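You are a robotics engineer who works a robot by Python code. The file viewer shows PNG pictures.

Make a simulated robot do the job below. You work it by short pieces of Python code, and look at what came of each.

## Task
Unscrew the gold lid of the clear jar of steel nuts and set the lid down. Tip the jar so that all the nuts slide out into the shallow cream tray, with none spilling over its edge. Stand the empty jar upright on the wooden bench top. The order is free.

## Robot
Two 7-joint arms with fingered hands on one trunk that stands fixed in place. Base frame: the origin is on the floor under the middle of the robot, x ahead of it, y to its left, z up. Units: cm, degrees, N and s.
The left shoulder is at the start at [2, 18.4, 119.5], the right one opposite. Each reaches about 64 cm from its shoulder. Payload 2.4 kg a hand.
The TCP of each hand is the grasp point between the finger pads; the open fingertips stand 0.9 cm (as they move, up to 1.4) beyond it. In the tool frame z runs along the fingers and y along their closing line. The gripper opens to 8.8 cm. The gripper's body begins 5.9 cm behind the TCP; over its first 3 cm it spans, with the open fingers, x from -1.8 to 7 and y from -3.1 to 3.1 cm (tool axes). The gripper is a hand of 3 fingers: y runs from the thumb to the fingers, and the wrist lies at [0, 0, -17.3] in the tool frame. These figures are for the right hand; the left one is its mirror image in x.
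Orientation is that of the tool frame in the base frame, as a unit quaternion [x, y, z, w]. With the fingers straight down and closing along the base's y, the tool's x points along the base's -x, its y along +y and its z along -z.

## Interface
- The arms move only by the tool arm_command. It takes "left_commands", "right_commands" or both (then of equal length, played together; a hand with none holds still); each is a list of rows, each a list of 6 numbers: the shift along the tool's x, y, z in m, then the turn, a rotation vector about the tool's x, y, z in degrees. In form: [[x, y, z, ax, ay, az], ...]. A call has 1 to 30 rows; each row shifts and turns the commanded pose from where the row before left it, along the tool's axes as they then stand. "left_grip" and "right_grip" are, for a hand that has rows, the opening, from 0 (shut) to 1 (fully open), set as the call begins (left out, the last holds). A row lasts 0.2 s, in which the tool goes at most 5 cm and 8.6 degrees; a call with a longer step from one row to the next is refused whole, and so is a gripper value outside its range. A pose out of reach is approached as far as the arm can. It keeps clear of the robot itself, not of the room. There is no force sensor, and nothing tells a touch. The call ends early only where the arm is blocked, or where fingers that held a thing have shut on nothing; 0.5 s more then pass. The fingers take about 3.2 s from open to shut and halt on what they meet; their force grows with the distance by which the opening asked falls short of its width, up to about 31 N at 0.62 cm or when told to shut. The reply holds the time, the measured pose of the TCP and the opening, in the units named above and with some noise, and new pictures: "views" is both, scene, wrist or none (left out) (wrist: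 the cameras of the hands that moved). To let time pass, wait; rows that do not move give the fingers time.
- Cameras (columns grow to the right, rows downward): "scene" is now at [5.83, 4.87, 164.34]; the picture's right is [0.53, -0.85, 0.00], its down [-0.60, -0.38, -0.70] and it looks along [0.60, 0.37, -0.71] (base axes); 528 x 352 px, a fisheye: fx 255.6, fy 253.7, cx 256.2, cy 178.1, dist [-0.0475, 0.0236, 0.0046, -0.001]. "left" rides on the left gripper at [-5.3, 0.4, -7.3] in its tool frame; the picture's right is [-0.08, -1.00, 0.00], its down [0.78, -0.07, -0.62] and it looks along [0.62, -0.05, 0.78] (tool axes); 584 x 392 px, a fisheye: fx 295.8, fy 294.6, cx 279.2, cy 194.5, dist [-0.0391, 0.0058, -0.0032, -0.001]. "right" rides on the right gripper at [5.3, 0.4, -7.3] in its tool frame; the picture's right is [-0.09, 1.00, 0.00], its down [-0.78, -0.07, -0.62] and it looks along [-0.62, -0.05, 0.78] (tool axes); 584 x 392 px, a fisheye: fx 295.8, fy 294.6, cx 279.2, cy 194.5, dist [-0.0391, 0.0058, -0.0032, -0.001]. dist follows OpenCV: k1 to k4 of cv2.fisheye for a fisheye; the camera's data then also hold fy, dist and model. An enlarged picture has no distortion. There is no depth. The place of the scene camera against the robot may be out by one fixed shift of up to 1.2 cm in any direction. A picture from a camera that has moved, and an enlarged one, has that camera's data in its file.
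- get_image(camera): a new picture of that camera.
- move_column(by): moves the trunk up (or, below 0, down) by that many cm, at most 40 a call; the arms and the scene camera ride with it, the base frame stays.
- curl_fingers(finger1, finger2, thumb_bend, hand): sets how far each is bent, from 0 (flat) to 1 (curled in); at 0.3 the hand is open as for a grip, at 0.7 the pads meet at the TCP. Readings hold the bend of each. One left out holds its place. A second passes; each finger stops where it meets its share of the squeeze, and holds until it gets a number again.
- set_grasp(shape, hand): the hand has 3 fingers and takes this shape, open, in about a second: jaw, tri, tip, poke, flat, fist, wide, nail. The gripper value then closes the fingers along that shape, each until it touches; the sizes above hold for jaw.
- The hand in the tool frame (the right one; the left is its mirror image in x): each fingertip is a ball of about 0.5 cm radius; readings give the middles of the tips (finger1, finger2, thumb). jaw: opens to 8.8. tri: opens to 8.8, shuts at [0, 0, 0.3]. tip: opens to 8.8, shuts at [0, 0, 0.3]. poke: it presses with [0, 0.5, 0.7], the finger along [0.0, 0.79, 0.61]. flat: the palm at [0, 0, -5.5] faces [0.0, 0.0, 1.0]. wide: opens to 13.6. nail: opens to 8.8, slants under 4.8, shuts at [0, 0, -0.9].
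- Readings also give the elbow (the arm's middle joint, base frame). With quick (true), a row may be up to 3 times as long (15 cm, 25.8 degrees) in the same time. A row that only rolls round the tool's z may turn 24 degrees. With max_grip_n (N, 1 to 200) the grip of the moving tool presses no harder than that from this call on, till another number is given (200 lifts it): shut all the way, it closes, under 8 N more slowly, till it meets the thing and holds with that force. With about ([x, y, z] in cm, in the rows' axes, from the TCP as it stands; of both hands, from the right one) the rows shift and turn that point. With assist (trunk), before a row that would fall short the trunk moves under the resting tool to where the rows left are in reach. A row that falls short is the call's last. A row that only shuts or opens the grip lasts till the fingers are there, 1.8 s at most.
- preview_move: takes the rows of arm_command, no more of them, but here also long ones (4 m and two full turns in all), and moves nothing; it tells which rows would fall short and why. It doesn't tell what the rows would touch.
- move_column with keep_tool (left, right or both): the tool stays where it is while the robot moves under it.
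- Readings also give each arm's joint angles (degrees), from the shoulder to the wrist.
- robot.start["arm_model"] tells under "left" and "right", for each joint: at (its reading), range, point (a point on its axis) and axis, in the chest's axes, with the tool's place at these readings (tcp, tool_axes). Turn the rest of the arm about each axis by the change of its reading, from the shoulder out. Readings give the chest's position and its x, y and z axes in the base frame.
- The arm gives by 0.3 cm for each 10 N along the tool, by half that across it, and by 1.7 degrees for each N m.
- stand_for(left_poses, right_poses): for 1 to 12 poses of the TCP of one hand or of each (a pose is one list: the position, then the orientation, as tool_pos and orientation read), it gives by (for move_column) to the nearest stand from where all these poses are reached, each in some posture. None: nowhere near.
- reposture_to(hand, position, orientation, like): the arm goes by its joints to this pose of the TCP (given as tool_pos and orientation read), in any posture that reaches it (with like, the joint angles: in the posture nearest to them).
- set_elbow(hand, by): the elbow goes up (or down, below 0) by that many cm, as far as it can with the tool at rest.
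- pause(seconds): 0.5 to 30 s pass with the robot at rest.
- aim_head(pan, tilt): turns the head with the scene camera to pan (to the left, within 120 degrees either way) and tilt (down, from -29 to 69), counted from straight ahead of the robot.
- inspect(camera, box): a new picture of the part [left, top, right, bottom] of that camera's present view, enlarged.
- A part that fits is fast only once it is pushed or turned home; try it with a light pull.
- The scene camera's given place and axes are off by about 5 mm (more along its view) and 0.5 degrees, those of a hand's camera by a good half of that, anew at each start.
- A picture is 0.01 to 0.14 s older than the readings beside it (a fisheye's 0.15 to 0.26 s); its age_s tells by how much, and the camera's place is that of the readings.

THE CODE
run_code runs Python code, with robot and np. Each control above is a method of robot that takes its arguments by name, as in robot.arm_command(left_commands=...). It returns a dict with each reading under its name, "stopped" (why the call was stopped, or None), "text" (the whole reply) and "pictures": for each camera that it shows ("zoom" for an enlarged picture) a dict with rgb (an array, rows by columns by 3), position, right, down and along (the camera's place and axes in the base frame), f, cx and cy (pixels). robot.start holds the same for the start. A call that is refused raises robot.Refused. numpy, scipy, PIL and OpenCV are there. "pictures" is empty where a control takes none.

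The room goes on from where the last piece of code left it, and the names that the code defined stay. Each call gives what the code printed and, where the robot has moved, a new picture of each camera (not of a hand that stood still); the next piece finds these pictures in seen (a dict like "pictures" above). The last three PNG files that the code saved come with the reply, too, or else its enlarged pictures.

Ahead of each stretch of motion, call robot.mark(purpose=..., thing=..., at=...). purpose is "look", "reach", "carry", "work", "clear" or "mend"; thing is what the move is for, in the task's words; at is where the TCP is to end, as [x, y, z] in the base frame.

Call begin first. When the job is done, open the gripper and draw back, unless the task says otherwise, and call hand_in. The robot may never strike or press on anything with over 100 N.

Request:
begin()

```text
The code runs in /workdir/runs/start0.
time_s: 0.0
left_tool_pos: [27.85, 28.81, 119.69]
left_orientation: [0.0, 1.0, 0.0, 0.0]
left_gripper_width: 8.8
left_shape: jaw
left_bend: [0.3, 0.3, 0.3]
left_fingertips: [[-0.81, 4.9, 0.35], [0.8, 4.87, 0.23], [0.0, -4.96, 0.25]]
left_joint angles: [164.4, -10.1, -35.7, 102.7, 18.2, -71.0, 50.7]
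left_elbow: [10.27, 15.78, 141.99]
right_tool_pos: [27.0, 5.51, 124.36]
right_orientation: [-0.001, 1.0, 0.0, 0.001]
right_gripper_width: 8.83
right_shape: jaw
right_bend: [0.3, 0.3, 0.3]
right_fingertips: [[0.83, 4.91, 0.37], [-0.74, 4.82, 0.37], [0.04, -5.0, 0.3]]
right_joint angles: [152.8, -9.0, 57.1, 68.2, -18.0, -89.2, -34.2]
right_elbow: [13.99, -12.54, 139.12]
trunk travel left (down, up): [-40.8, 42.2]
chest position: [0.02, 0.07, 119.52]
chest axes: [[1.0, 0.0, -0.0002], [0.0, 1.0, -0.0001], [0.0002, 0.0001, 1.0]]
head pan, tilt: [31.9, 45.4]
at 0 s; pictures: scene, right, left
```

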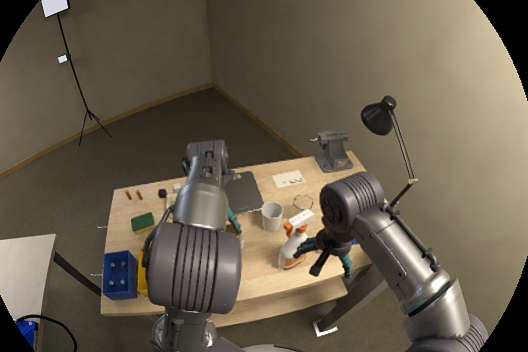

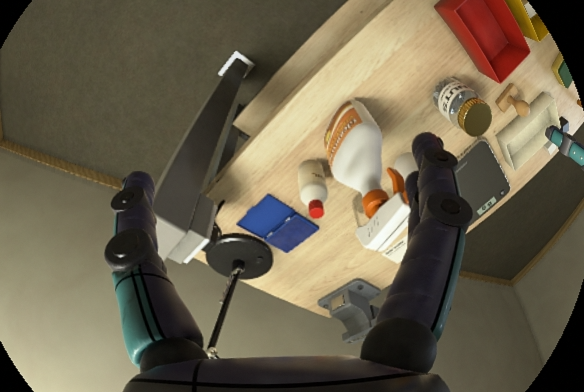

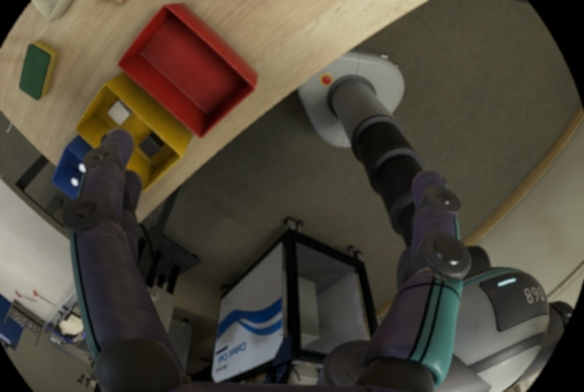

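```python
import json, cv2
from PIL import Image
print({k:v for k,v in robot.start.items() if k not in('pictures','text')})
for k,p in robot.start['pictures'].items():
    print(k,{a:b for a,b in p.items() if a!='rgb'})
z1=robot.inspect(camera='right',box=[400,30,584,210])
print(z1['text']); 
z2=robot.inspect(camera='scene',box=[80,110,400,340])
print({a:b for a,b in z1['pictures']['zoom'].items() if a!='rgb'}, z1['pictures']['zoom']['rgb'].shape)
```

```text
{'stopped': None, 'time_s': 0.0, 'left_tool_pos': [27.85, 28.81, 119.69], 'left_orientation': [0.0, 1.0, 0.0, 0.0], 'left_gripper_width': 8.8, 'left_shape': 'jaw', 'left_bend': [0.3, 0.3, 0.3], 'left_fingertips': [[-0.81, 4.9, 0.35], [0.8, 4.87, 0.23], [0.0, -4.96, 0.25]], 'left_joint angles': [164.4, -10.1, -35.7, 102.7, 18.2, -71.0, 50.7], 'left_elbow': [10.27, 15.78, 141.99], 'right_tool_pos': [27.0, 5.51, 124.36], 'right_orientation': [-0.001, 1.0, 0.0, 0.001], 'right_gripper_width': 8.83, 'right_shape': 'jaw', 'right_bend': [0.3, 0.3, 0.3], 'right_fingertips': [[0.83, 4.91, 0.37], [-0.74, 4.82, 0.37], [0.04, -5.0, 0.3]], 'right_joint angles': [152.8, -9.0, 57.1, 68.2, -18.0, -89.2, -34.2], 'right_elbow': [13.99, -12.54, 139.12], 'trunk travel left (down, up)': [-40.8, 42.2], 'chest position': [0.02, 0.07, 119.52], 'chest axes': [[1.0, 0.0, -0.0002], [0.0, 1.0, -0.0001], [0.0002, 0.0001, 1.0]], 'head pan, tilt': [31.9, 45.4], 'arm_model': {'left': {'at': [164.4, -10.14, -35.67, 102.72, 18.15, -71.0, 50.72], 'range': [[-66.0, 170.0], [-23.0, 147.0], [-147.0, 147.0], [2.0, 144.0], [-164.0, 164.0], [-115.0, 115.0], [-172.0, 172.0]], 'point': [[1.98, 12.31, 0.02], [1.98, 18.42, 0.02], [3.87, 17.16, 6.83], [10.43, 15.71, 22.39], [16.74, 19.82, 22.45], [27.73, 28.81, 17.57], [27.73, 28.81, 12.07]], 'axis': [[0.0, -1.0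, -0.0001], [-0.9632, 0.0, 0.2688], [-0.2646, 0.1762, -0.9481], [-0.5232, 0.7997, 0.2946], [-0.732, -0.5987, 0.3252], [0.6332, -0.774, 0.0001], [-0.0003, -0.0002, 1.0]], 'slides': [False, False, False, False, False, False, False], 'tcp': [27.74, 28.82, 0.26], 'tool_axes': [[-1.0, 0.0, -0.0003], [0.0, 1.0, 0.0002], [0.0003, 0.0002, -1.0]]}, 'right': {'at': [152.79, -9.04, 57.06, 68.18, -17.97, -89.18, -34.19], 'range': [[-66.0, 170.0], [-23.0, 147.0], [-147.0, 147.0], [2.0, 144.0], [-164.0, 164.0], [-115.0, 115.0], [-172.0, 172.0]], 'point': [[1.98, -12.33, 0.02], [1.98, -18.44, 0.02], [5.22, -17.31, 6.33], [13.88, -12.51, 20.07], [18.53, -7.09, 22.47], [26.95, 5.34, 22.28], [26.96, 5.34, 16.78]], 'axis': [[0.0, -1.0, -0.0001], [0.8894, 0.0, -0.4571], [0.4514, 0.1571, 0.8784], [-0.7855, 0.537, 0.3076], [0.5608, 0.8278, -0.0132], [0.8279, -0.5609, 0.0008], [0.0013, 0.0005, -1.0]], 'slides': [False, False, False, False, False, False, False], 'tcp': [26.98, 5.35, 4.97], 'tool_axes': [[-1.0, -0.0012, -0.0013], [-0.0012, 1.0, 0.0005], [0.0013, 0.0005, -1.0]]}}}
scene {'position': array([  5.83,   4.87, 164.34]), 'right': array([ 0.529 , -0.8486,  0.    ]), 'down': array([-0.6048, -0.377 , -0.7015]), 'along': array([ 0.5953,  0.3711, -0.7127]), 'f': 255.6, 'cx': 256.2, 'cy': 178.1, 'fy': 253.7, 'dist': array([-0.0475,  0.0236,  0.0046, -0.001 ]), 'model': 'fisheye', 'age_s': 0.217}
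right {'position': array([ 21.6 ,   5.82, 131.76]), 'right': array([8.270e-02, 9.966e-01, 3.000e-04]), 'down': array([ 0.7801, -0.0649,  0.6224]), 'along': array([ 0.6202, -0.0512, -0.7827]), 'f': 295.8, 'cx': 279.2, 'cy': 194.5, 'fy': 294.6, 'dist': array([-0.0391,  0.0058, -0.0032, -0.001 ]), 'model': 'fisheye', 'age_s': 0.223}
left {'position': array([ 33.15,  29.35, 127.  ]), 'right': array([ 8.510e-02, -9.964e-01, -7.000e-04]), 'down': array([-0.7802, -0.0671,  0.622 ]), 'along': array([-0.6197, -0.0524, -0.783 ]), 'f': 295.8, 'cx': 279.2, 'cy': 194.5, 'fy': 294.6, 'dist': array([-0.0391,  0.0058, -0.0032, -0.001 ]), 'model': 'fisheye', 'age_s': 0.234}
0.88 times; it has an f, cx and cy of its own
{'position': array([ 21.6 ,   5.82, 131.76]), 'right': array([8.270e-02, 9.966e-01, 3.000e-04]), 'down': array([ 0.7801, -0.0649,  0.6224]), 'along': array([ 0.6202, -0.0512, -0.7827]), 'f': 260.7, 'cx': 24.6, 'cy': 559.0, 'age_s': 0.223} (584, 584, 3)
at 0 s; pictures: 002_zoom.png, 003_zoom.png
```

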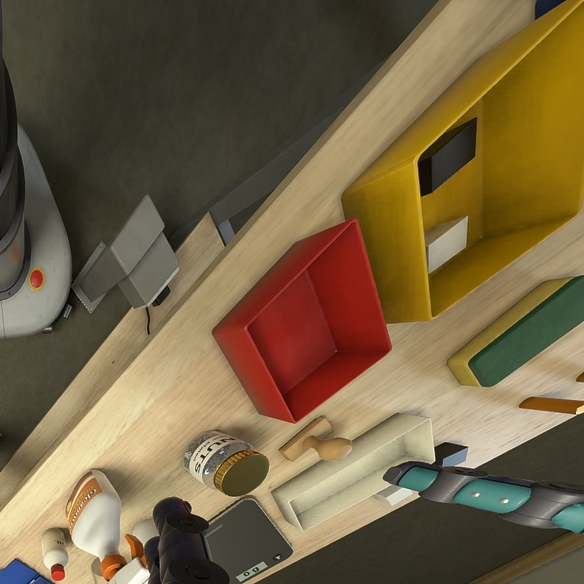

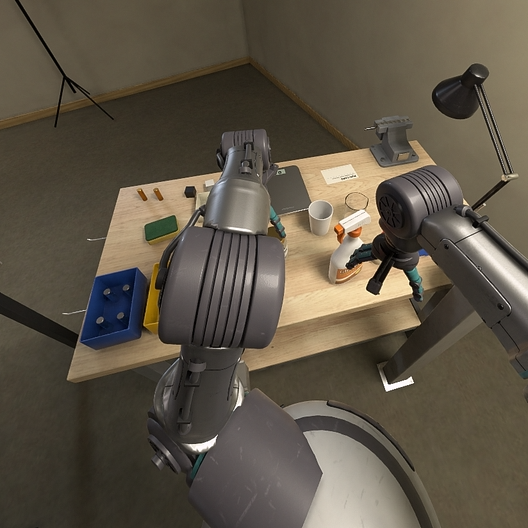

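```python
from scipy.spatial.transform import Rotation as Rot
def ray(p,u,v):
    if p.get('model')=='fisheye':
        K=np.array([[p['f'],0,p['cx']],[0,p['fy'],p['cy']],[0,0,1.]])
        xd=(u-p['cx'])/p['f']; yd=(v-p['cy'])/p['fy']; td=np.hypot(xd,yd); t=td; k=p['dist']
        for _ in range(30):
            t=t-(t*(1+k[0]*t**2+k[1]*t**4+k[2]*t**6+k[3]*t**8)-td)/(1+3*k[0]*t**2+5*k[1]*t**4+7*k[2]*t**6+9*k[3]*t**8)
        s=np.sin(t)/max(td,1e-9); d=np.array([xd*s,yd*s,np.cos(t)])
    else:
        d=np.array([(u-p['cx'])/p['f'],(v-p['cy'])/p['f'],1.])
    w=d[0]*np.array(p['right'])+d[1]*np.array(p['down'])+d[2]*np.array(p['along'])
    return np.array(p['position'],float), w/np.linalg.norm(w)
def proj(p,X):
    X=np.atleast_2d(X)-np.array(p['position']); x=X@p['right']; y=X@p['down']; z=X@p['along']
    if p.get('model')=='fisheye':
        r=np.hypot(x,y); t=np.arctan2(r,z); k=p['dist']; td=t*(1+k[0]*t**2+k[1]*t**4+k[2]*t**6+k[3]*t**8)
        return np.c_[p['cx']+p['f']*td*x/r,p['cy']+p['fy']*td*y/r]
    return np.c_[p['cx']+p['f']*x/z,p['cy']+p['f']*y/z]
def onz(p,u,v,z):
    o,d=ray(p,u,v); return o+d*(z-o[2])/d[2]
def tri(*rs):
    A=np.zeros((3,3));b=np.zeros(3)
    for o,d in rs:
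        M=np.eye(3)-np.outer(d,d);A+=M;b+=M@o
    X=np.linalg.solve(A,b)
    return X,[round(float(np.linalg.norm(np.cross(X-o,d))),2) for o,d in rs]
def zoom(cam,box,name=None):
    r=robot.inspect(camera=cam,box=box); p=r['pictures']['zoom']; print(r['text'],p['f'],p['cx'],p['cy'],p['rgb'].shape)
    return p
np.set_printoptions(precision=2,suppress=True,linewidth=160)
S0=robot.start['pictures']
zr1=zoom('right',[425,65,505,145])
zr2=zoom('right',[485,75,584,175])
zs1=zoom('scene',[215,160,335,280])
print(zr1['along'],zs1['along'])
```

```text
3.51 times; it has an f, cx and cy of its own 1039.5 -571.8 722.0 (584, 584, 3)
0.96 times; it has an f, cx and cy of its own 283.1 -23.3 606.9 (584, 584, 3)
3.97 times; it has an f, cx and cy of its own 1015.4 178.5 75.4 (528, 528, 3)
[ 0.62 -0.05 -0.78] [ 0.6   0.37 -0.71]
at 0 s; pictures: 004_zoom.png, 005_zoom.png, 006_zoom.png
```

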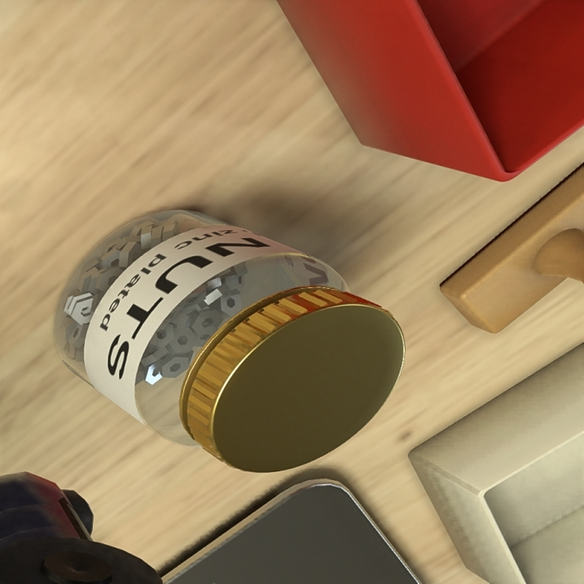

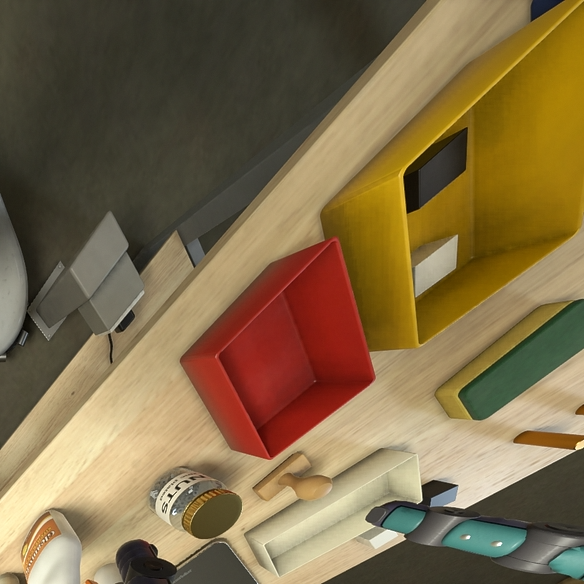

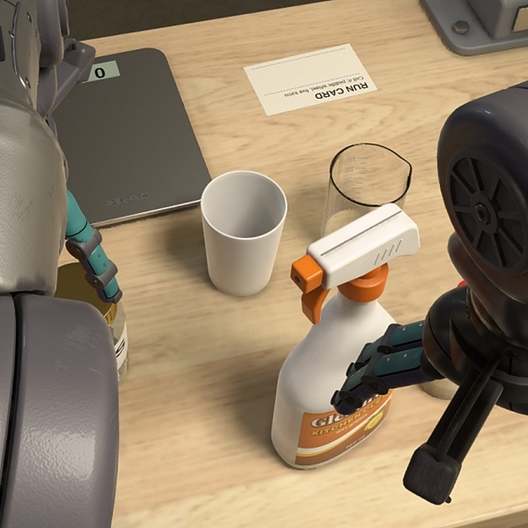

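```python
zl1=zoom('left',[0,0,270,200])
zl2=zoom('left',[100,0,270,150])
zr3=zoom('right',[430,0,545,100])
```

```text
0.91 times; it has an f, cx and cy of its own 268.7 576.0 576.0 (584, 584, 3)
2.28 times; it has an f, cx and cy of its own 674.0 604.8 672.9 (584, 584, 3)
1.11 times; it has an f, cx and cy of its own 329.7 -123.2 706.8 (584, 584, 3)
at 0 s; pictures: 007_zoom.png, 008_zoom.png, 009_zoom.png
```

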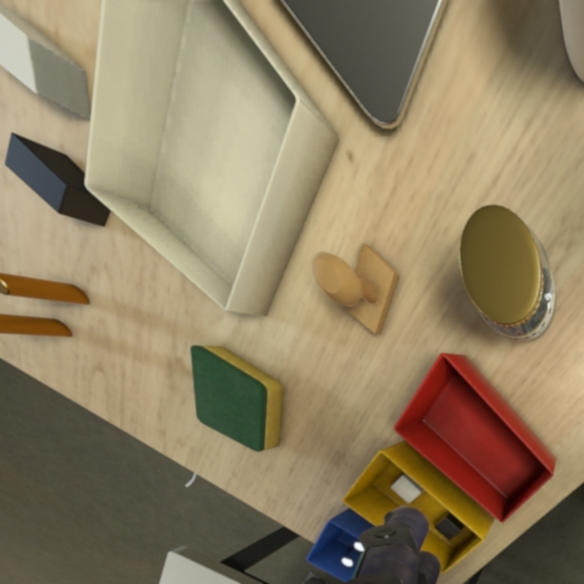

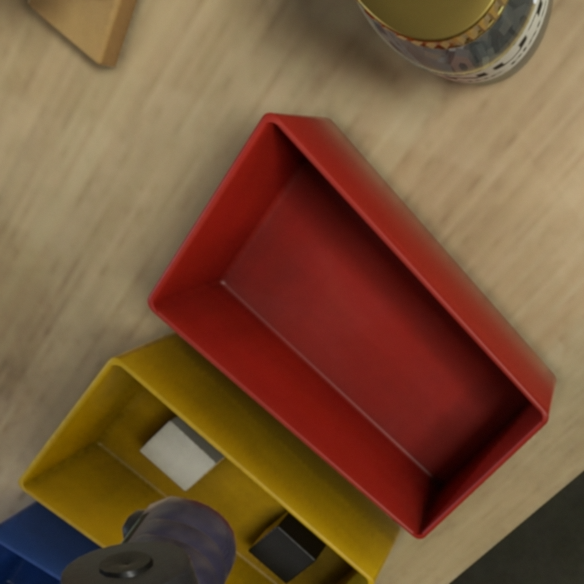

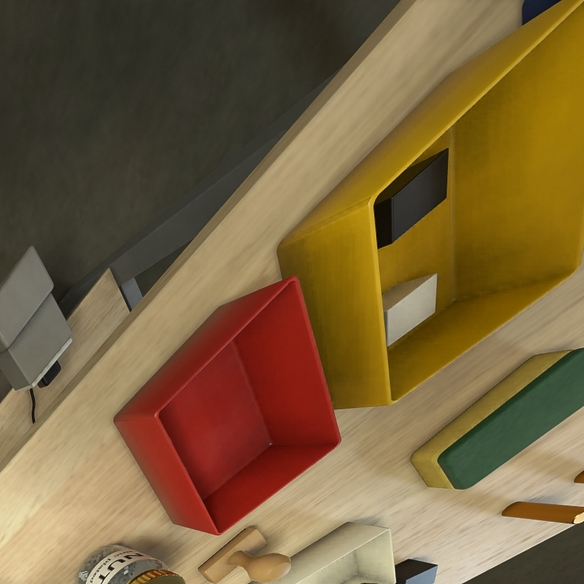

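```python
for n,a,b in [('A',(268,116),(219,534)),('B',(150,303),(340,440)),('C',(420,537),(297,278)),('D',(549,415),(156,413)),('Ab',(328,120),(173,521)),('Db',(555,380),(114,418)),('Bin',(222,283),(271,444))]:
    print(n,tri(ray(zl2,*a),ray(zr3,*b)))
print('lid',tri(ray(zl1,500,265),ray(zr1,308,388)))
for n,a,b in [('t1',(228,308),(416,453)),('t2',(298,97),(264,543)),('t1b',(265,315),(388,447)),('t2b',(338,137),(245,532)),('stamp knob',(336,277),(315,487))]:
    print(n,tri(ray(zl1,*a),ray(zr2,*b)))
print('scale corner',tri(ray(zl1,388,124),ray(zr1,330,481)))
print('t2b',tri(ray(zl1,338,137),ray(zr1,409,453)))
```

```text
A (array([32.62, 43.36, 90.82]), [0.05, 0.05])
B (array([25.02, 50.72, 90.51]), [0.06, 0.06])
C (array([14.39, 38.4 , 91.95]), [0.02, 0.02])
D (array([21.58, 31.36, 91.45]), [0.15, 0.15])
Ab (array([32.55, 43.27, 83.49]), [0.12, 0.12])
Db (array([21.54, 31.41, 84.65]), [0.08, 0.08])
Bin (array([25.15, 49.81, 84.63]), [0.04, 0.04])
lid (array([38.31, 36.  , 95.16]), [0.36, 0.36])
t1 (array([34.45, 66.11, 87.56]), [0.08, 0.08])
t2 (array([47.07, 52.26, 87.71]), [0.28, 0.28])
t1b (array([34.18, 65.04, 84.76]), [0.22, 0.22])
t2b (array([46.96, 52.22, 83.41]), [0.25, 0.25])
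stamp knob (array([37.32, 52.42, 89.88]), [0.2, 0.2])
scale corner (array([46.9 , 46.25, 86.45]), [0.31, 0.31])
t2b (array([47.07, 52.11, 83.52]), [0.1, 0.1])
at 0 s; pictures: none, as the robot has not moved
```

```python
def ortho(p,z,xr=(0,90),yr=(-10,90),s=9,grid=True):
    xs=np.arange(xr[1],xr[0],-1/s); ys=np.arange(yr[1],yr[0],-1/s)
    X,Y=np.meshgrid(xs,ys,indexing='ij'); P=np.c_[X.ravel(),Y.ravel(),np.full(X.size,z)]
    uv=proj(p,P); bad=((P-p['position'])@p['along'])<0.01
    uv[bad]=-10
    uv=uv.reshape(X.shape+(2,)).astype(np.float32)
    im=cv2.remap(np.ascontiguousarray(p['rgb']),uv[...,0],uv[...,1],cv2.INTER_CUBIC)
    if grid:
        g=im.copy(); st=10 if s<15 else 5
        for x in range(int(np.ceil(xr[0]/st)*st),int(xr[1]),st):
            r=int((xr[1]-x)*s); cv2.line(g,(0,r),(g.shape[1],r),(0,255,255),1); cv2.putText(im,f'x{x}',(2,r-2),0,0.4,(0,255,255),1);cv2.putText(g,f'x{x}',(2,r-2),0,0.4,(0,255,255),1)
        for y in range(int(np.ceil(yr[0]/st)*st),int(yr[1]),st):
            c=int((yr[1]-y)*s); cv2.line(g,(c,0),(c,g.shape[0]),(0,255,255),1); cv2.putText(im,f'y{y}',(c+2,12),0,0.4,(0,255,255),1);cv2.putText(g,f'y{y}',(c+2,12),0,0.4,(0,255,255),1)
        im=cv2.addWeighted(im,0.6,g,0.4,0)
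    return im
def save(im,n): Image.fromarray(im).save(n)
save(ortho(S0['right'],84),'o_r.png'); save(ortho(S0['scene'],84),'o_s.png'); save(ortho(zl1,84),'o_l.png')
```

```text
at 0 s; pictures: o_r.png, o_s.png, o_l.png
```

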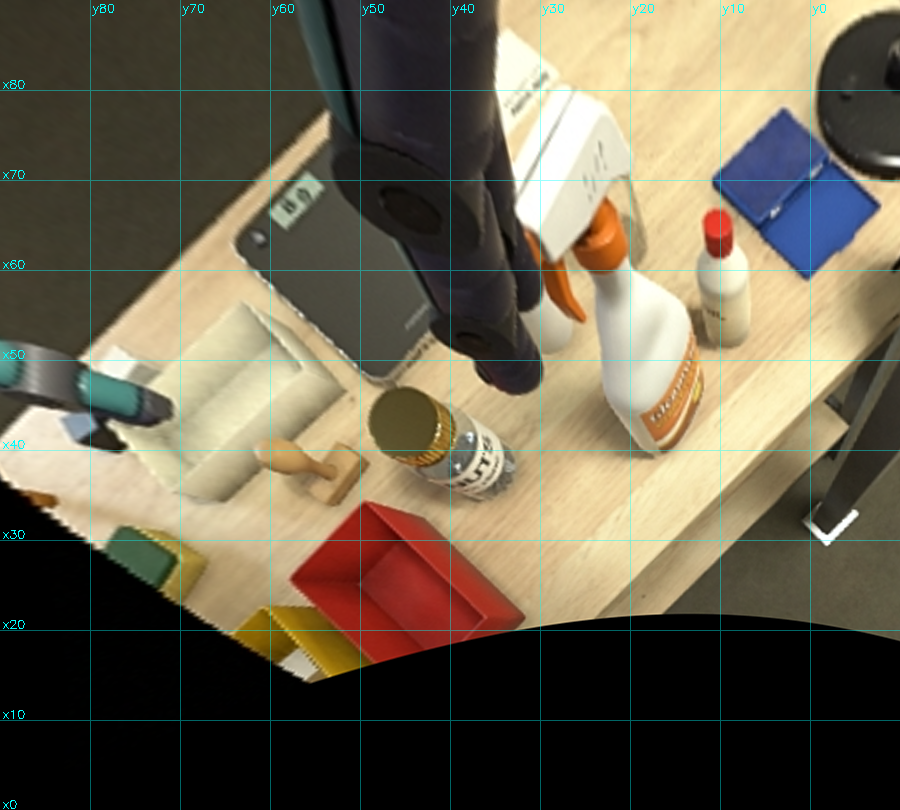

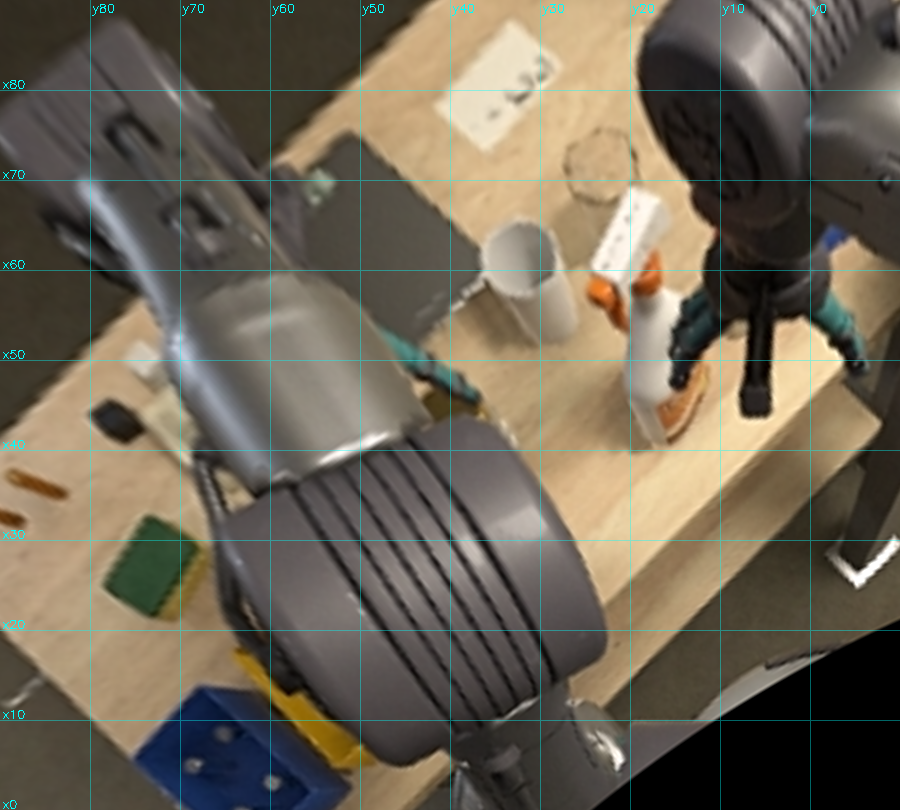

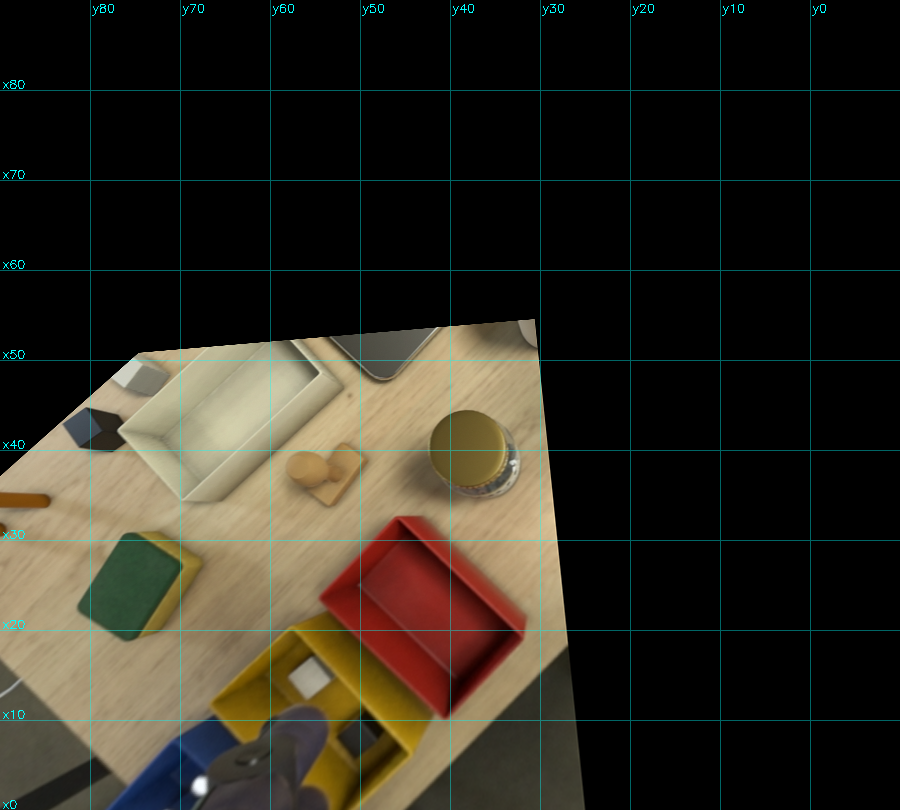

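```python
from scipy.optimize import least_squares
def circ(c,r,axis=(0,0,1),n=90):
    a=np.array(axis,float);a/=np.linalg.norm(a); u=np.cross(a,[1,0,0.01]);u/=np.linalg.norm(u);v=np.cross(a,u)
    t=np.linspace(0,2*np.pi,n); return np.array(c)+r*(np.outer(np.cos(t),u)+np.outer(np.sin(t),v))
def overlay(p,curves,name,k=1.5):
    im=cv2.resize(np.ascontiguousarray(p['rgb']),None,fx=k,fy=k,interpolation=cv2.INTER_CUBIC)
    cols=[(0,255,0),(255,0,255),(0,255,255),(255,0,0),(0,0,255),(255,255,0)]
    for i,c in enumerate(curves):
        uv=(proj(p,c)+0.5)*k-0.5
        cv2.polylines(im,[np.round(uv*16).astype(np.int32)],False,cols[i%6],1,cv2.LINE_AA,4)
    save(im,name)
pr=[(212,420),(225,460),(260,472),(330,452),(385,400),(404,345),(385,312),(345,305),(290,322),(235,368)]
pl=[(493,205),(461,250),(475,300),(508,324),(540,280),(525,228)]
def res(x):
    r=[]
    for p,pts in((zr1,pr),(zl1,pl)):
        for u,v in pts: r.append(np.linalg.norm(onz(p,u,v,x[2])[:2]-x[:2])-x[3])
    return r
s=least_squares(res,[38.3,36,95,3.2]); print(s.x,np.array(s.fun))
jx,jy,jz,lr=s.x
cs=[circ((jx,jy,jz),lr),circ((jx,jy,jz-1.5),lr),circ((jx,jy,83.8),3.6),circ((jx,jy,92),3.6)]
overlay(zr1,cs,'a.png'); overlay(zl1,cs,'b.png'); overlay(zs1,cs,'c.png')
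```

```text
[38.13 35.79 95.45  3.05] [-0.11 -0.15 -0.14 -0.04 -0.    0.1   0.14  0.1   0.08 -0.    0.26  0.01 -0.27 -0.14  0.06  0.12]
at 0 s; pictures: a.png, b.png, c.png
```

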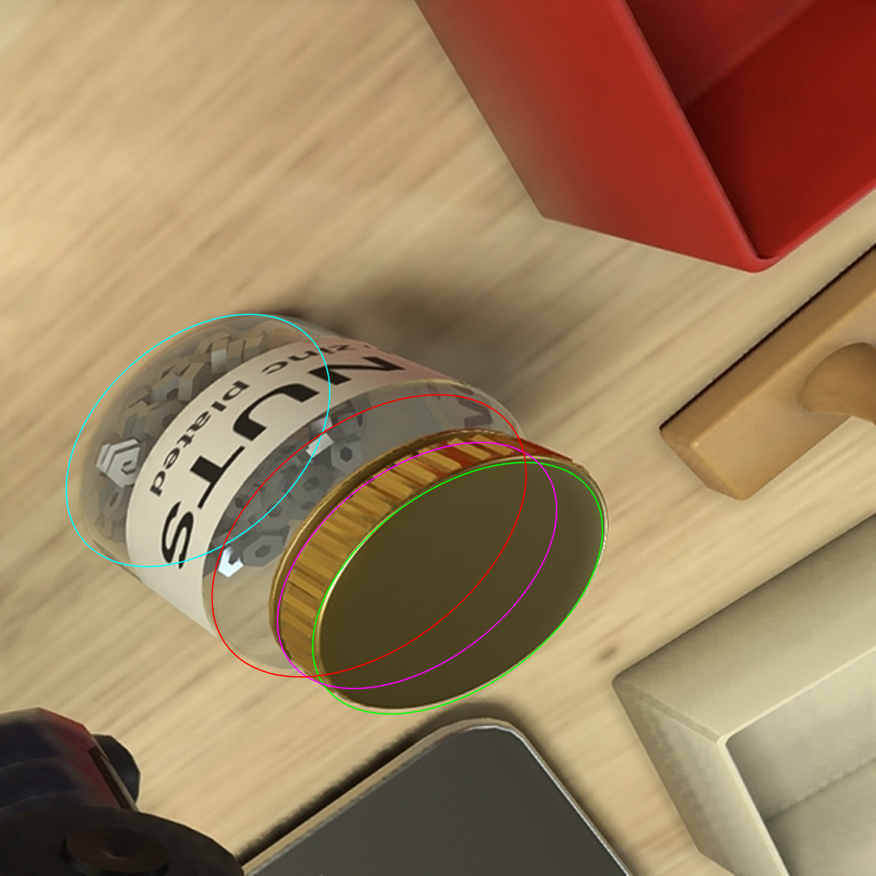

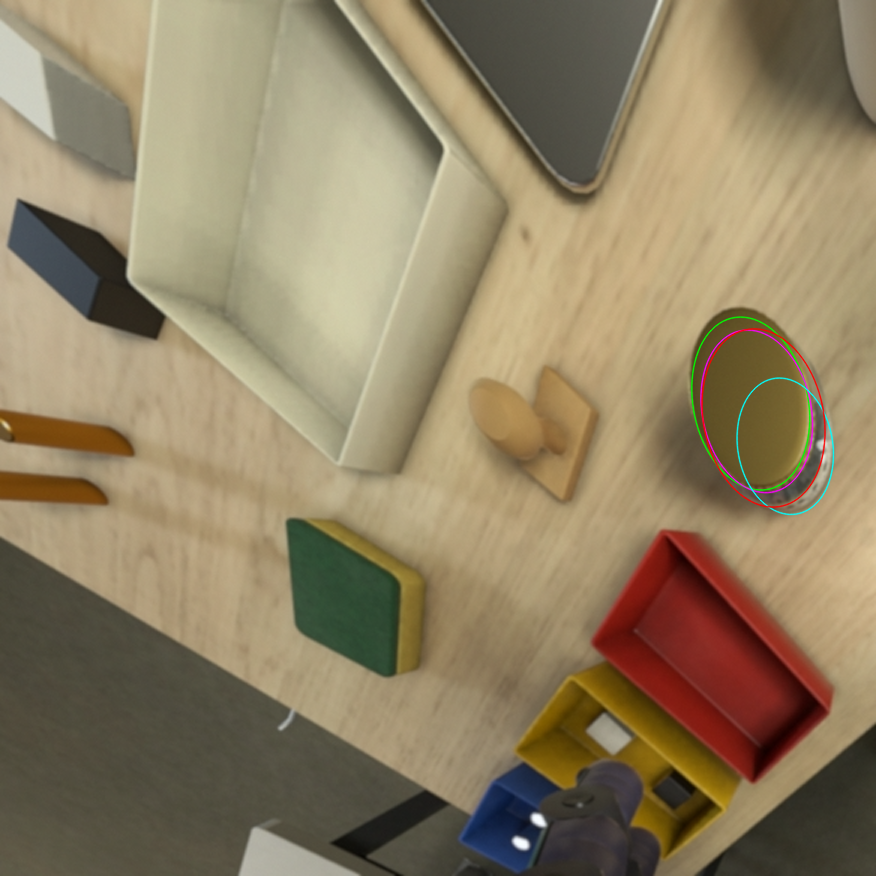

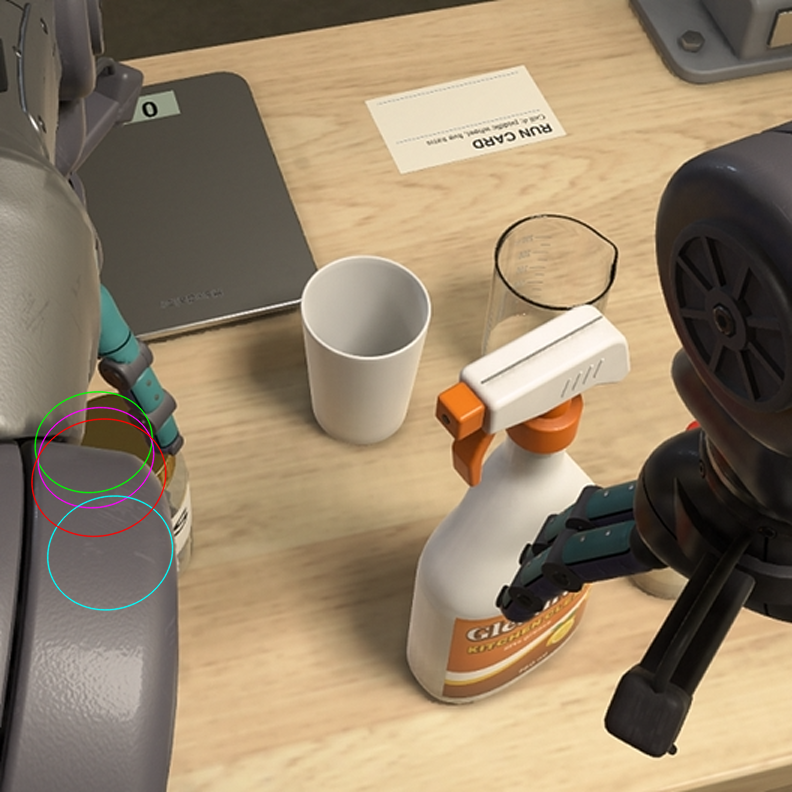

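```python
AM=robot.start['arm_model']
def fk(side,q,chest=(0.02,0.07,119.52)):
    m=AM[side]; R=np.eye(3); t=np.zeros(3); pts=[]
    for i in range(7):
        p=np.array(m['point'][i]); a=np.array(m['axis'][i]); a=a/np.linalg.norm(a)
        pts.append(R@p+t)
        Ri=Rot.from_rotvec(a*np.radians(q[i]-m['at'][i])).as_matrix()
        t=t+R@(p-Ri@p); R=R@Ri
    return R@np.array(m['tcp'])+t+chest, R@np.array(m['tool_axes']).T, np.array(pts)+chest
def ik(side,P,R,q0,chest=(0.02,0.07,119.52),w=0.003):
    lo,hi=np.array(AM[side]['range']).T
    q0=np.clip(q0,lo+0.1,hi-0.1)
    def f(q):
        p,r,_=fk(side,q,chest); return np.r_[p-P,Rot.from_matrix(r@R.T).as_rotvec()*20,w*(q-q0)]
    s=least_squares(f,q0,bounds=(lo,hi)); return s.x,np.linalg.norm(s.fun[:6])
for q4 in (2,5,10,15,20,25,30,40):
    q=np.array(AM['left']['at']);q[3]=q4; _,_,pts=fk('left',q); print(q4,np.linalg.norm(pts[5]-pts[1]))
# bench edge
for uv in [(400,0),(200,240),(0,478)]: print('edge r',onz(zr3,*uv,84))
for uv in [(584,480),(452,584)]: print('edge l',onz(zl2,*uv,84))
zr4=zoom('right',[190,0,420,230])
```

```text
2 46.081087642369674
5 46.18156719023085
10 46.278786075183405
15 46.28804958816184
20 46.20934001204398
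25 46.04280788658632
30 45.788771736866344
40 45.02029764804021
edge r [ 0.82 43.49 84.  ]
edge r [10.02 35.03 84.  ]
edge r [25.92 20.22 84.  ]
edge l [15.3  29.24 84.  ]
edge l [ 6.5  38.42 84.  ]
1.92 times; it has an f, cx and cy of its own 567.2 216.2 508.4 (584, 584, 3)
at 0 s; pictures: 010_zoom.png
```

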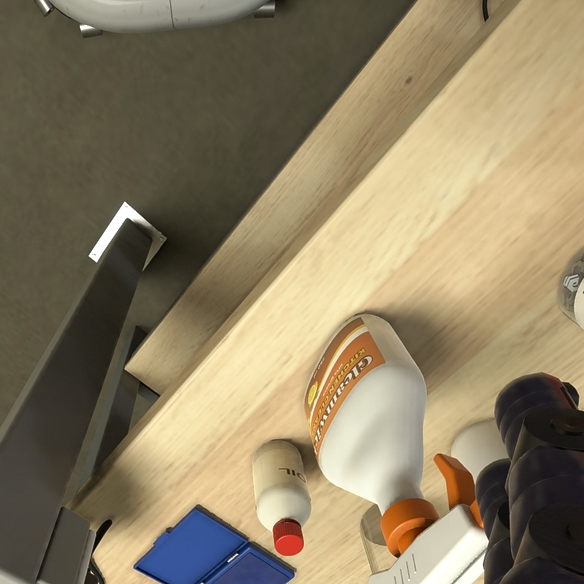

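```python
for uv in [(520,8),(420,122),(300,256),(200,368),(100,487)]: 
    P=onz(zr4,*uv,84); print('edge r',P,np.linalg.norm(P[:2]-[2,-18.4]))
print('collar',tri(ray(zr4,410,525),ray(zs1,363,283)))
print('trigger tip',tri(ray(zr4,440,457),ray(zs1,312,318)))
print('base corner',tri(ray(zr4,368,314),ray(zs1,296,467)))
save(ortho(zr4,84,xr=(15,65),yr=(-5,45),s=17),'a.png')
save(ortho(z2['pictures']['zoom'],84,xr=(15,65),yr=(-5,45),s=17),'b.png')
```

```text
edge r [20.75 25.18 84.  ] 47.44377114905844
edge r [26.29 19.72 84.  ] 45.198696462773384
edge r [34.46 11.45 84.  ] 44.09760055896418
edge r [43.25  2.58 84.  ] 46.28178272514002
edge r [55.59 -9.16 84.  ] 54.382346284145854
collar (array([ 42.36,  14.26, 108.63]), [0.47, 0.47])
trigger tip (array([ 39.37,  16.07, 106.83]), [0.42, 0.42])
base corner (array([ 33.03,  13.07, 101.28]), [0.05, 0.05])
at 0 s; pictures: a.png, b.png
```

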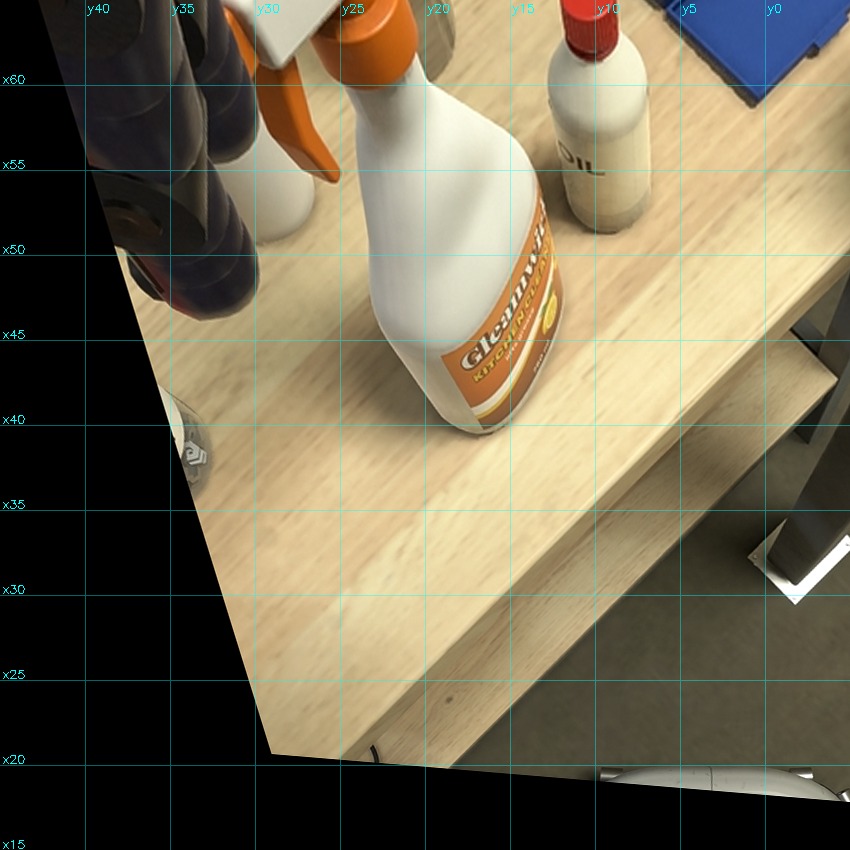

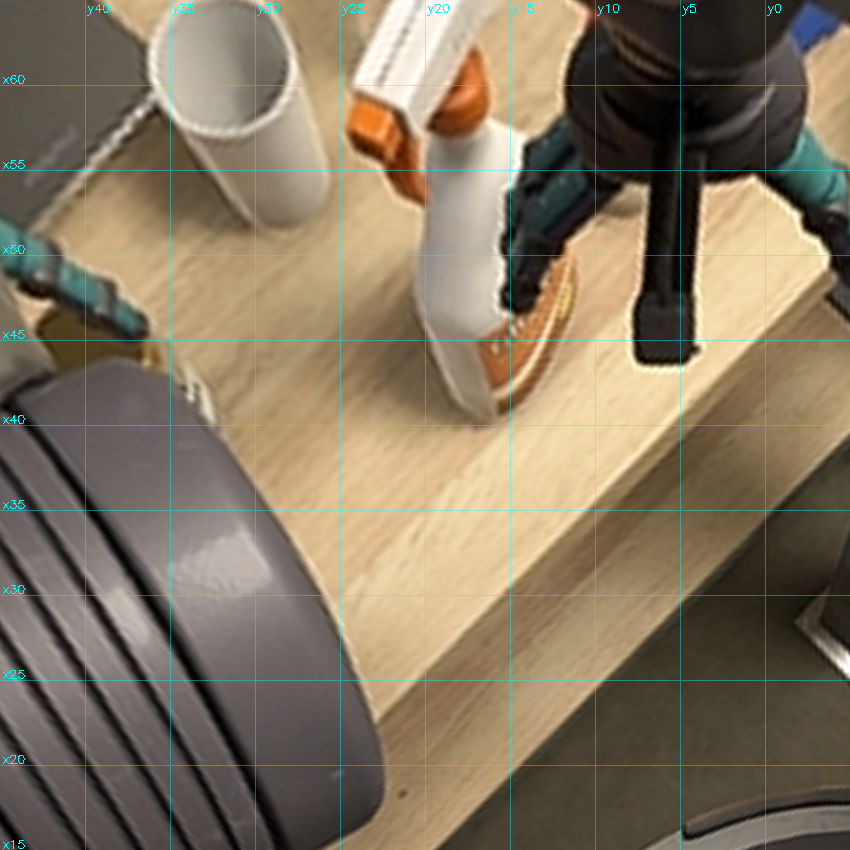

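```python
from scipy.spatial.transform import Slerp
from scipy.interpolate import CubicSpline, PchipInterpolator
def Rz(a): return Rot.from_euler('z',a,degrees=True).as_matrix()
def Ry(a): return Rot.from_euler('y',a,degrees=True).as_matrix()
def Rx(a): return Rot.from_euler('x',a,degrees=True).as_matrix()
def Rv(ax,a): ax=np.array(ax,float); return Rot.from_rotvec(ax/np.linalg.norm(ax)*np.radians(a)).as_matrix()
def side(yaw,pitch=0,roll=0): return Rz(yaw)@Ry(90+pitch)@Rz(roll)
def quat(R): return Rot.from_matrix(R).as_quat().tolist()
def pose(r,h): return np.array(r[h+'_tool_pos']),Rot.from_quat(r[h+'_orientation']).as_matrix()
def rows_of(start,poses):
    P,R=start; out=[]
    for p,r in poses:
        out.append(np.r_[R.T@(p-P)/100,np.degrees(Rot.from_matrix(R.T@r).as_rotvec())].tolist()); P,R=p,r
    return out
def path(start,wps,v=3.5,w=7.5,ease=True,n=None):
    Ps=[np.array(start[0],float)]+[np.array(p,float) for p,_ in wps]; Rs=[start[1]]+[r for _,r in wps]
    d=[max(np.linalg.norm(Ps[i+1]-Ps[i])/v,np.degrees(Rot.from_matrix(Rs[i].T@Rs[i+1]).magnitude())/w,1e-3) for i in range(len(wps))]
    s=np.r_[0,np.cumsum(d)]; cs=PchipInterpolator(s,np.array(Ps)); sl=Slerp(s,Rot.from_matrix(np.array(Rs)))
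    N=n or int(np.ceil(s[-1]))+(1 if ease else 0)
    while True:
        wt=np.ones(N)
        if ease and N>=3: wt[0]=wt[-1]=0.5
        t=np.minimum(np.cumsum(wt)/wt.sum()*s[-1],s[-1])
        ps=[(cs(x),sl(x).as_matrix()) for x in t]; rw=np.array(rows_of(start,ps))
        if n or (np.linalg.norm(rw[:,:3],axis=1).max()<0.049 and np.linalg.norm(rw[:,3:],axis=1).max()<8.5): return ps
        N+=1
cmd={h:pose(robot.start,h) for h in('left','right')}
J=np.array([38.3,35.9,84.0])
for yaw in (25,40):
    R=side(yaw); G=J+[0,0,5.2]
    ps=path(cmd['left'],[(G-8*R[:,2]+[0,0,3],side(yaw,8)),(G+0.5*R[:,2],R)])
    r=robot.preview_move(left_commands=rows_of(cmd['left'],ps)); print(yaw,len(ps),r['text'],[k for k in r])
# pour and lid poses
for G,yaw,pit in [((39.4,67.4,92.5),50,18),((38.7,66.7,92.5),55,18),((38,66,92.5),62,18),((38,66,92.5),62,25)]:
    r=robot.stand_for(left_poses=[list(G)+quat(side(yaw,pit,ro)) for ro in (90,135)]); print(G,yaw,pit,r['text'])
Rd=np.diag([-1.,1,-1])
for P in [(33,20.5,85.8),(32,22,85.8)]:
  for t in (8,12,15,18):
    rad=np.r_[np.array(P[:2])-[2,-18.4],0]; ax=np.cross(rad,[0,0,1])
    r=robot.stand_for(right_poses=[list(P)+quat(Rv(ax,t)@Rz(53)@Rd)]); print(P,t,r['text'])
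```

```text
25 15 left hand would fall short: row 6, 7, 8, 9, 10, 11, 12 (row 6: joint 1, 4 at its end (1 is at the shoulder); short by 2.4 cm and 7.0 degrees; another posture of the arm reaches the last pose; with assist the robot looks for a place from which the rows are in reach)
left fingertips at the last pose, as now bent (base frame): [[36.8, 40.7, 90.0], [36.8, 40.7, 88.4], [41.0, 31.7, 89.2]] ['stopped', 'text', 'left hand would fall short', 'left fingertips at the last pose, as now bent (base frame)', 'pictures']
40 16 left hand would fall short: row 6, 7, 8, 9, 10, 11, 12, 13 (row 6: joint 4 at its end (1 is at the shoulder); short by 1.2 cm and 4.0 degrees; another posture of the arm reaches the last pose; with assist the robot looks for a place from which the rows are in reach)
left fingertips at the last pose, as now bent (base frame): [[35.7, 40.2, 90.0], [35.7, 40.2, 88.4], [42.0, 32.6, 89.2]] ['stopped', 'text', 'left hand would fall short', 'left fingertips at the last pose, as now bent (base frame)', 'pictures']
(39.4, 67.4, 92.5) 50 18 by: None
(38.7, 66.7, 92.5) 55 18 by: None
(38, 66, 92.5) 62 18 by: -20.0
(38, 66, 92.5) 62 25 by: None
(33, 20.5, 85.8) 8 by: None
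(33, 20.5, 85.8) 12 by: None
(33, 20.5, 85.8) 15 by: None
(33, 20.5, 85.8) 18 by: None
(32, 22, 85.8) 8 by: None
(32, 22, 85.8) 12 by: None
(32, 22, 85.8) 15 by: None
(32, 22, 85.8) 18 by: None
at 0 s; pictures: scene
```

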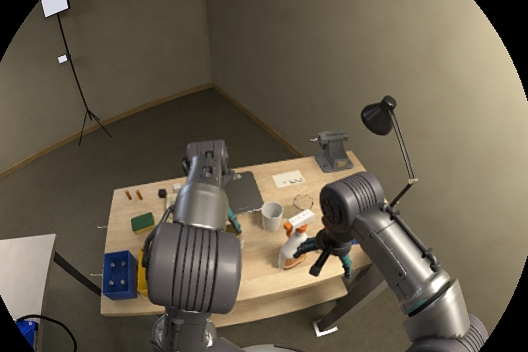

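```python
SR=np.array([2.0,-18.37,119.54]); SL=np.array([2.0,18.49,119.54])
u=np.array([np.cos(np.radians(52)),np.sin(np.radians(52)),0]); ax=np.cross(u,[0,0,1])
for d in (43,44,44.5,45,45.5,46,46.3):
    R=Rv(ax,15)@Rz(53)@Rd; P=SR+u*d+17.3*R[:,2]
    r=robot.preview_move(right_commands=rows_of(cmd['right'],path(cmd['right'],[(P,R)])))
    s=robot.stand_for(right_poses=[list(P-[0,0,17])+quat(R)])
    print(d,P,r['right hand would fall short'],s['text'])
for d in (43,44,44.5,45,45.5,46,46.3):
    R=side(55,18,100); P=SL+u*d+17.3*R[:,2]
    r=robot.preview_move(left_commands=rows_of(cmd['left'],path(cmd['left'],[(P,R)])))
    s=robot.stand_for(left_poses=[list(P-[0,0,17])+quat(R)])
    print(d,P,r['left hand would fall short'],s['text'])
```

```text
43 [ 31.23  19.04 102.83] row 9 (row 9: joint 2 at its end (1 is at the shoulder); short by 0.8 cm and 2.0 degrees; no clear posture reaches the last pose from here; it does with the tool turned by [15.0, 2.0, 3.0] degrees about the base axes; with assist the robot looks for a place from which the rows are in reach) by: None
44 [ 31.85  19.83 102.83] row 8, 9 (row 8: joint 2 at its end (1 is at the shoulder); short by 1.5 cm and 3.0 degrees; no clear posture reaches the last pose from here; it does with the tool turned by [15.0, 2.0, 3.0] degrees about the base axes; with assist the robot looks for a place from which the rows are in reach) by: None
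44.5 [ 32.15  20.22 102.83] row 8, 9 (row 8: joint 2 at its end (1 is at the shoulder); short by 2.3 cm and 5.0 degrees; no clear posture reaches the last pose from here; it does with the tool turned by [15.0, 2.0, 3.0] degrees about the base axes; with assist the robot looks for a place from which the rows are in reach) by: None
45 [ 32.46  20.62 102.83] row 8, 9 (row 8: joint 2 at its end (1 is at the shoulder); short by 3.3 cm and 7.0 degrees; no clear posture reaches the last pose from here; it does with the tool turned by [15.0, 2.0, 3.0] degrees about the base axes; with assist the robot looks for a place from which the rows are in reach) by: None
45.5 [ 32.77  21.01 102.83] row 7, 8, 9 (row 7: joint 2 at its end (1 is at the shoulder); short by 0.9 cm and 2.0 degrees; no clear posture reaches the last pose from here; it does with the tool turned by [15.0, 2.0, 3.0] degrees about the base axes; with assist the robot looks for a place from which the rows are in reach) by: None
46 [ 33.08  21.41 102.83] row 7, 8, 9 (row 7: joint 2 at its end (1 is at the shoulder); short by 1.8 cm and 4.0 degrees; no clear posture reaches the last pose from here; it does with the tool turned by [12.0, -9.0, 0.0] degrees about the base axes; with assist the robot looks for a place from which the rows are in reach) by: None
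46.3 [ 33.26  21.64 102.83] row 7, 8, 9 (row 7: joint 2 at its end (1 is at the shoulder); short by 2.3 cm and 5.0 degrees; no clear posture reaches the last pose from here; it does with the tool turned by [12.0, -9.0, 0.0] degrees about the base axes; with assist the robot looks for a place from which the rows are in reach) by: None
Traceback (most recent call last):
  File "code10", line 13, in <module>
    print(d,P,r['left hand would fall short'],s['text'])
              ~^^^^^^^^^^^^^^^^^^^^^^^^^^^^^^
KeyError: 'left hand would fall short'
at 0 s; pictures: scene
```

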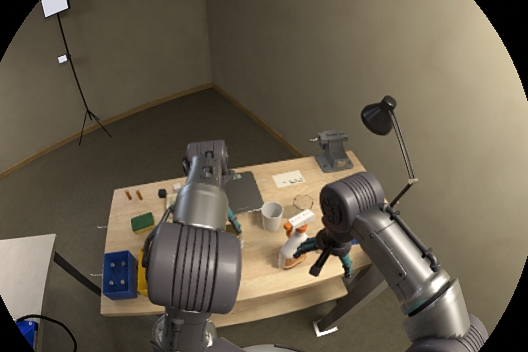

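```python
def prev(h,ps,start=None):
    r=robot.preview_move(**{h+'_commands':rows_of(start or cmd[h],ps)}); return r.get(h+' hand would fall short', 'ok: '+r['text'][:150])
for d in (43,44,44.5,45,45.5,46,46.3):
    R=side(55,18,100); P=SL+u*d+17.3*R[:,2]
    s=robot.stand_for(left_poses=[list(P-[0,0,17])+quat(R)])
    print(d,P,prev('left',path(cmd['left'],[(P,R)])),s['text'])
for J2 in [(31,26.5),(32,27.5),(33,29)]:
    for yaw in (50,60,70,80):
        R=side(yaw,0,180); P=np.r_[J2,88.7]+0.5*R[:,2]
        s=robot.stand_for(right_poses=[list(P)+quat(R)]); print(J2,yaw,s['text'])
```

```text
43 [ 37.91  65.85 114.19] ok: every row is in reach
left fingertips at the last pose, as now bent (base frame): [[40.2, 66.3, 118.6], [38.9, 67.3, 118.9], [36.4, 65.3, 109.5]] by: -20.0
44 [ 38.53  66.64 114.19] ok: every row is in reach
left fingertips at the last pose, as now bent (base frame): [[40.8, 67.1, 118.6], [39.5, 68.1, 118.9], [37.0, 66.1, 109.5]] by: None
44.5 [ 38.83  67.03 114.19] ok: every row is in reach
left fingertips at the last pose, as now bent (base frame): [[41.1, 67.5, 118.6], [39.8, 68.5, 118.9], [37.3, 66.5, 109.4]] by: None
45 [ 39.14  67.43 114.19] ok: every row is in reach
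left fingertips at the last pose, as now bent (base frame): [[41.4, 67.9, 118.6], [40.1, 68.9, 118.8], [37.6, 66.9, 109.4]] by: None
45.5 [ 39.45  67.82 114.19] ok: every row is in reach
left fingertips at the last pose, as now bent (base frame): [[41.7, 68.3, 118.6], [40.5, 69.3, 118.8], [37.9, 67.3, 109.4]] by: None
46 [ 39.76  68.22 114.19] ok: every row is in reach
left fingertips at the last pose, as now bent (base frame): [[42.0, 68.7, 118.6], [40.8, 69.7, 118.9], [38.2, 67.7, 109.4]] by: None
46.3 [ 39.94  68.45 114.19] ok: every row is in reach
left fingertips at the last pose, as now bent (base frame): [[42.2, 68.9, 118.6], [40.9, 69.9, 118.8], [38.4, 67.9, 109.4]] by: None
(31, 26.5) 50 by: -30.0
(31, 26.5) 60 by: -30.0
(31, 26.5) 70 by: -30.0
(31, 26.5) 80 by: -30.0
(32, 27.5) 50 by: -30.0
(32, 27.5) 60 by: -30.0
(32, 27.5) 70 by: -30.0
(32, 27.5) 80 by: -30.0
(33, 29) 50 by: None
(33, 29) 60 by: -30.0
(33, 29) 70 by: -30.0
(33, 29) 80 by: -30.0
at 0 s; pictures: scene
```

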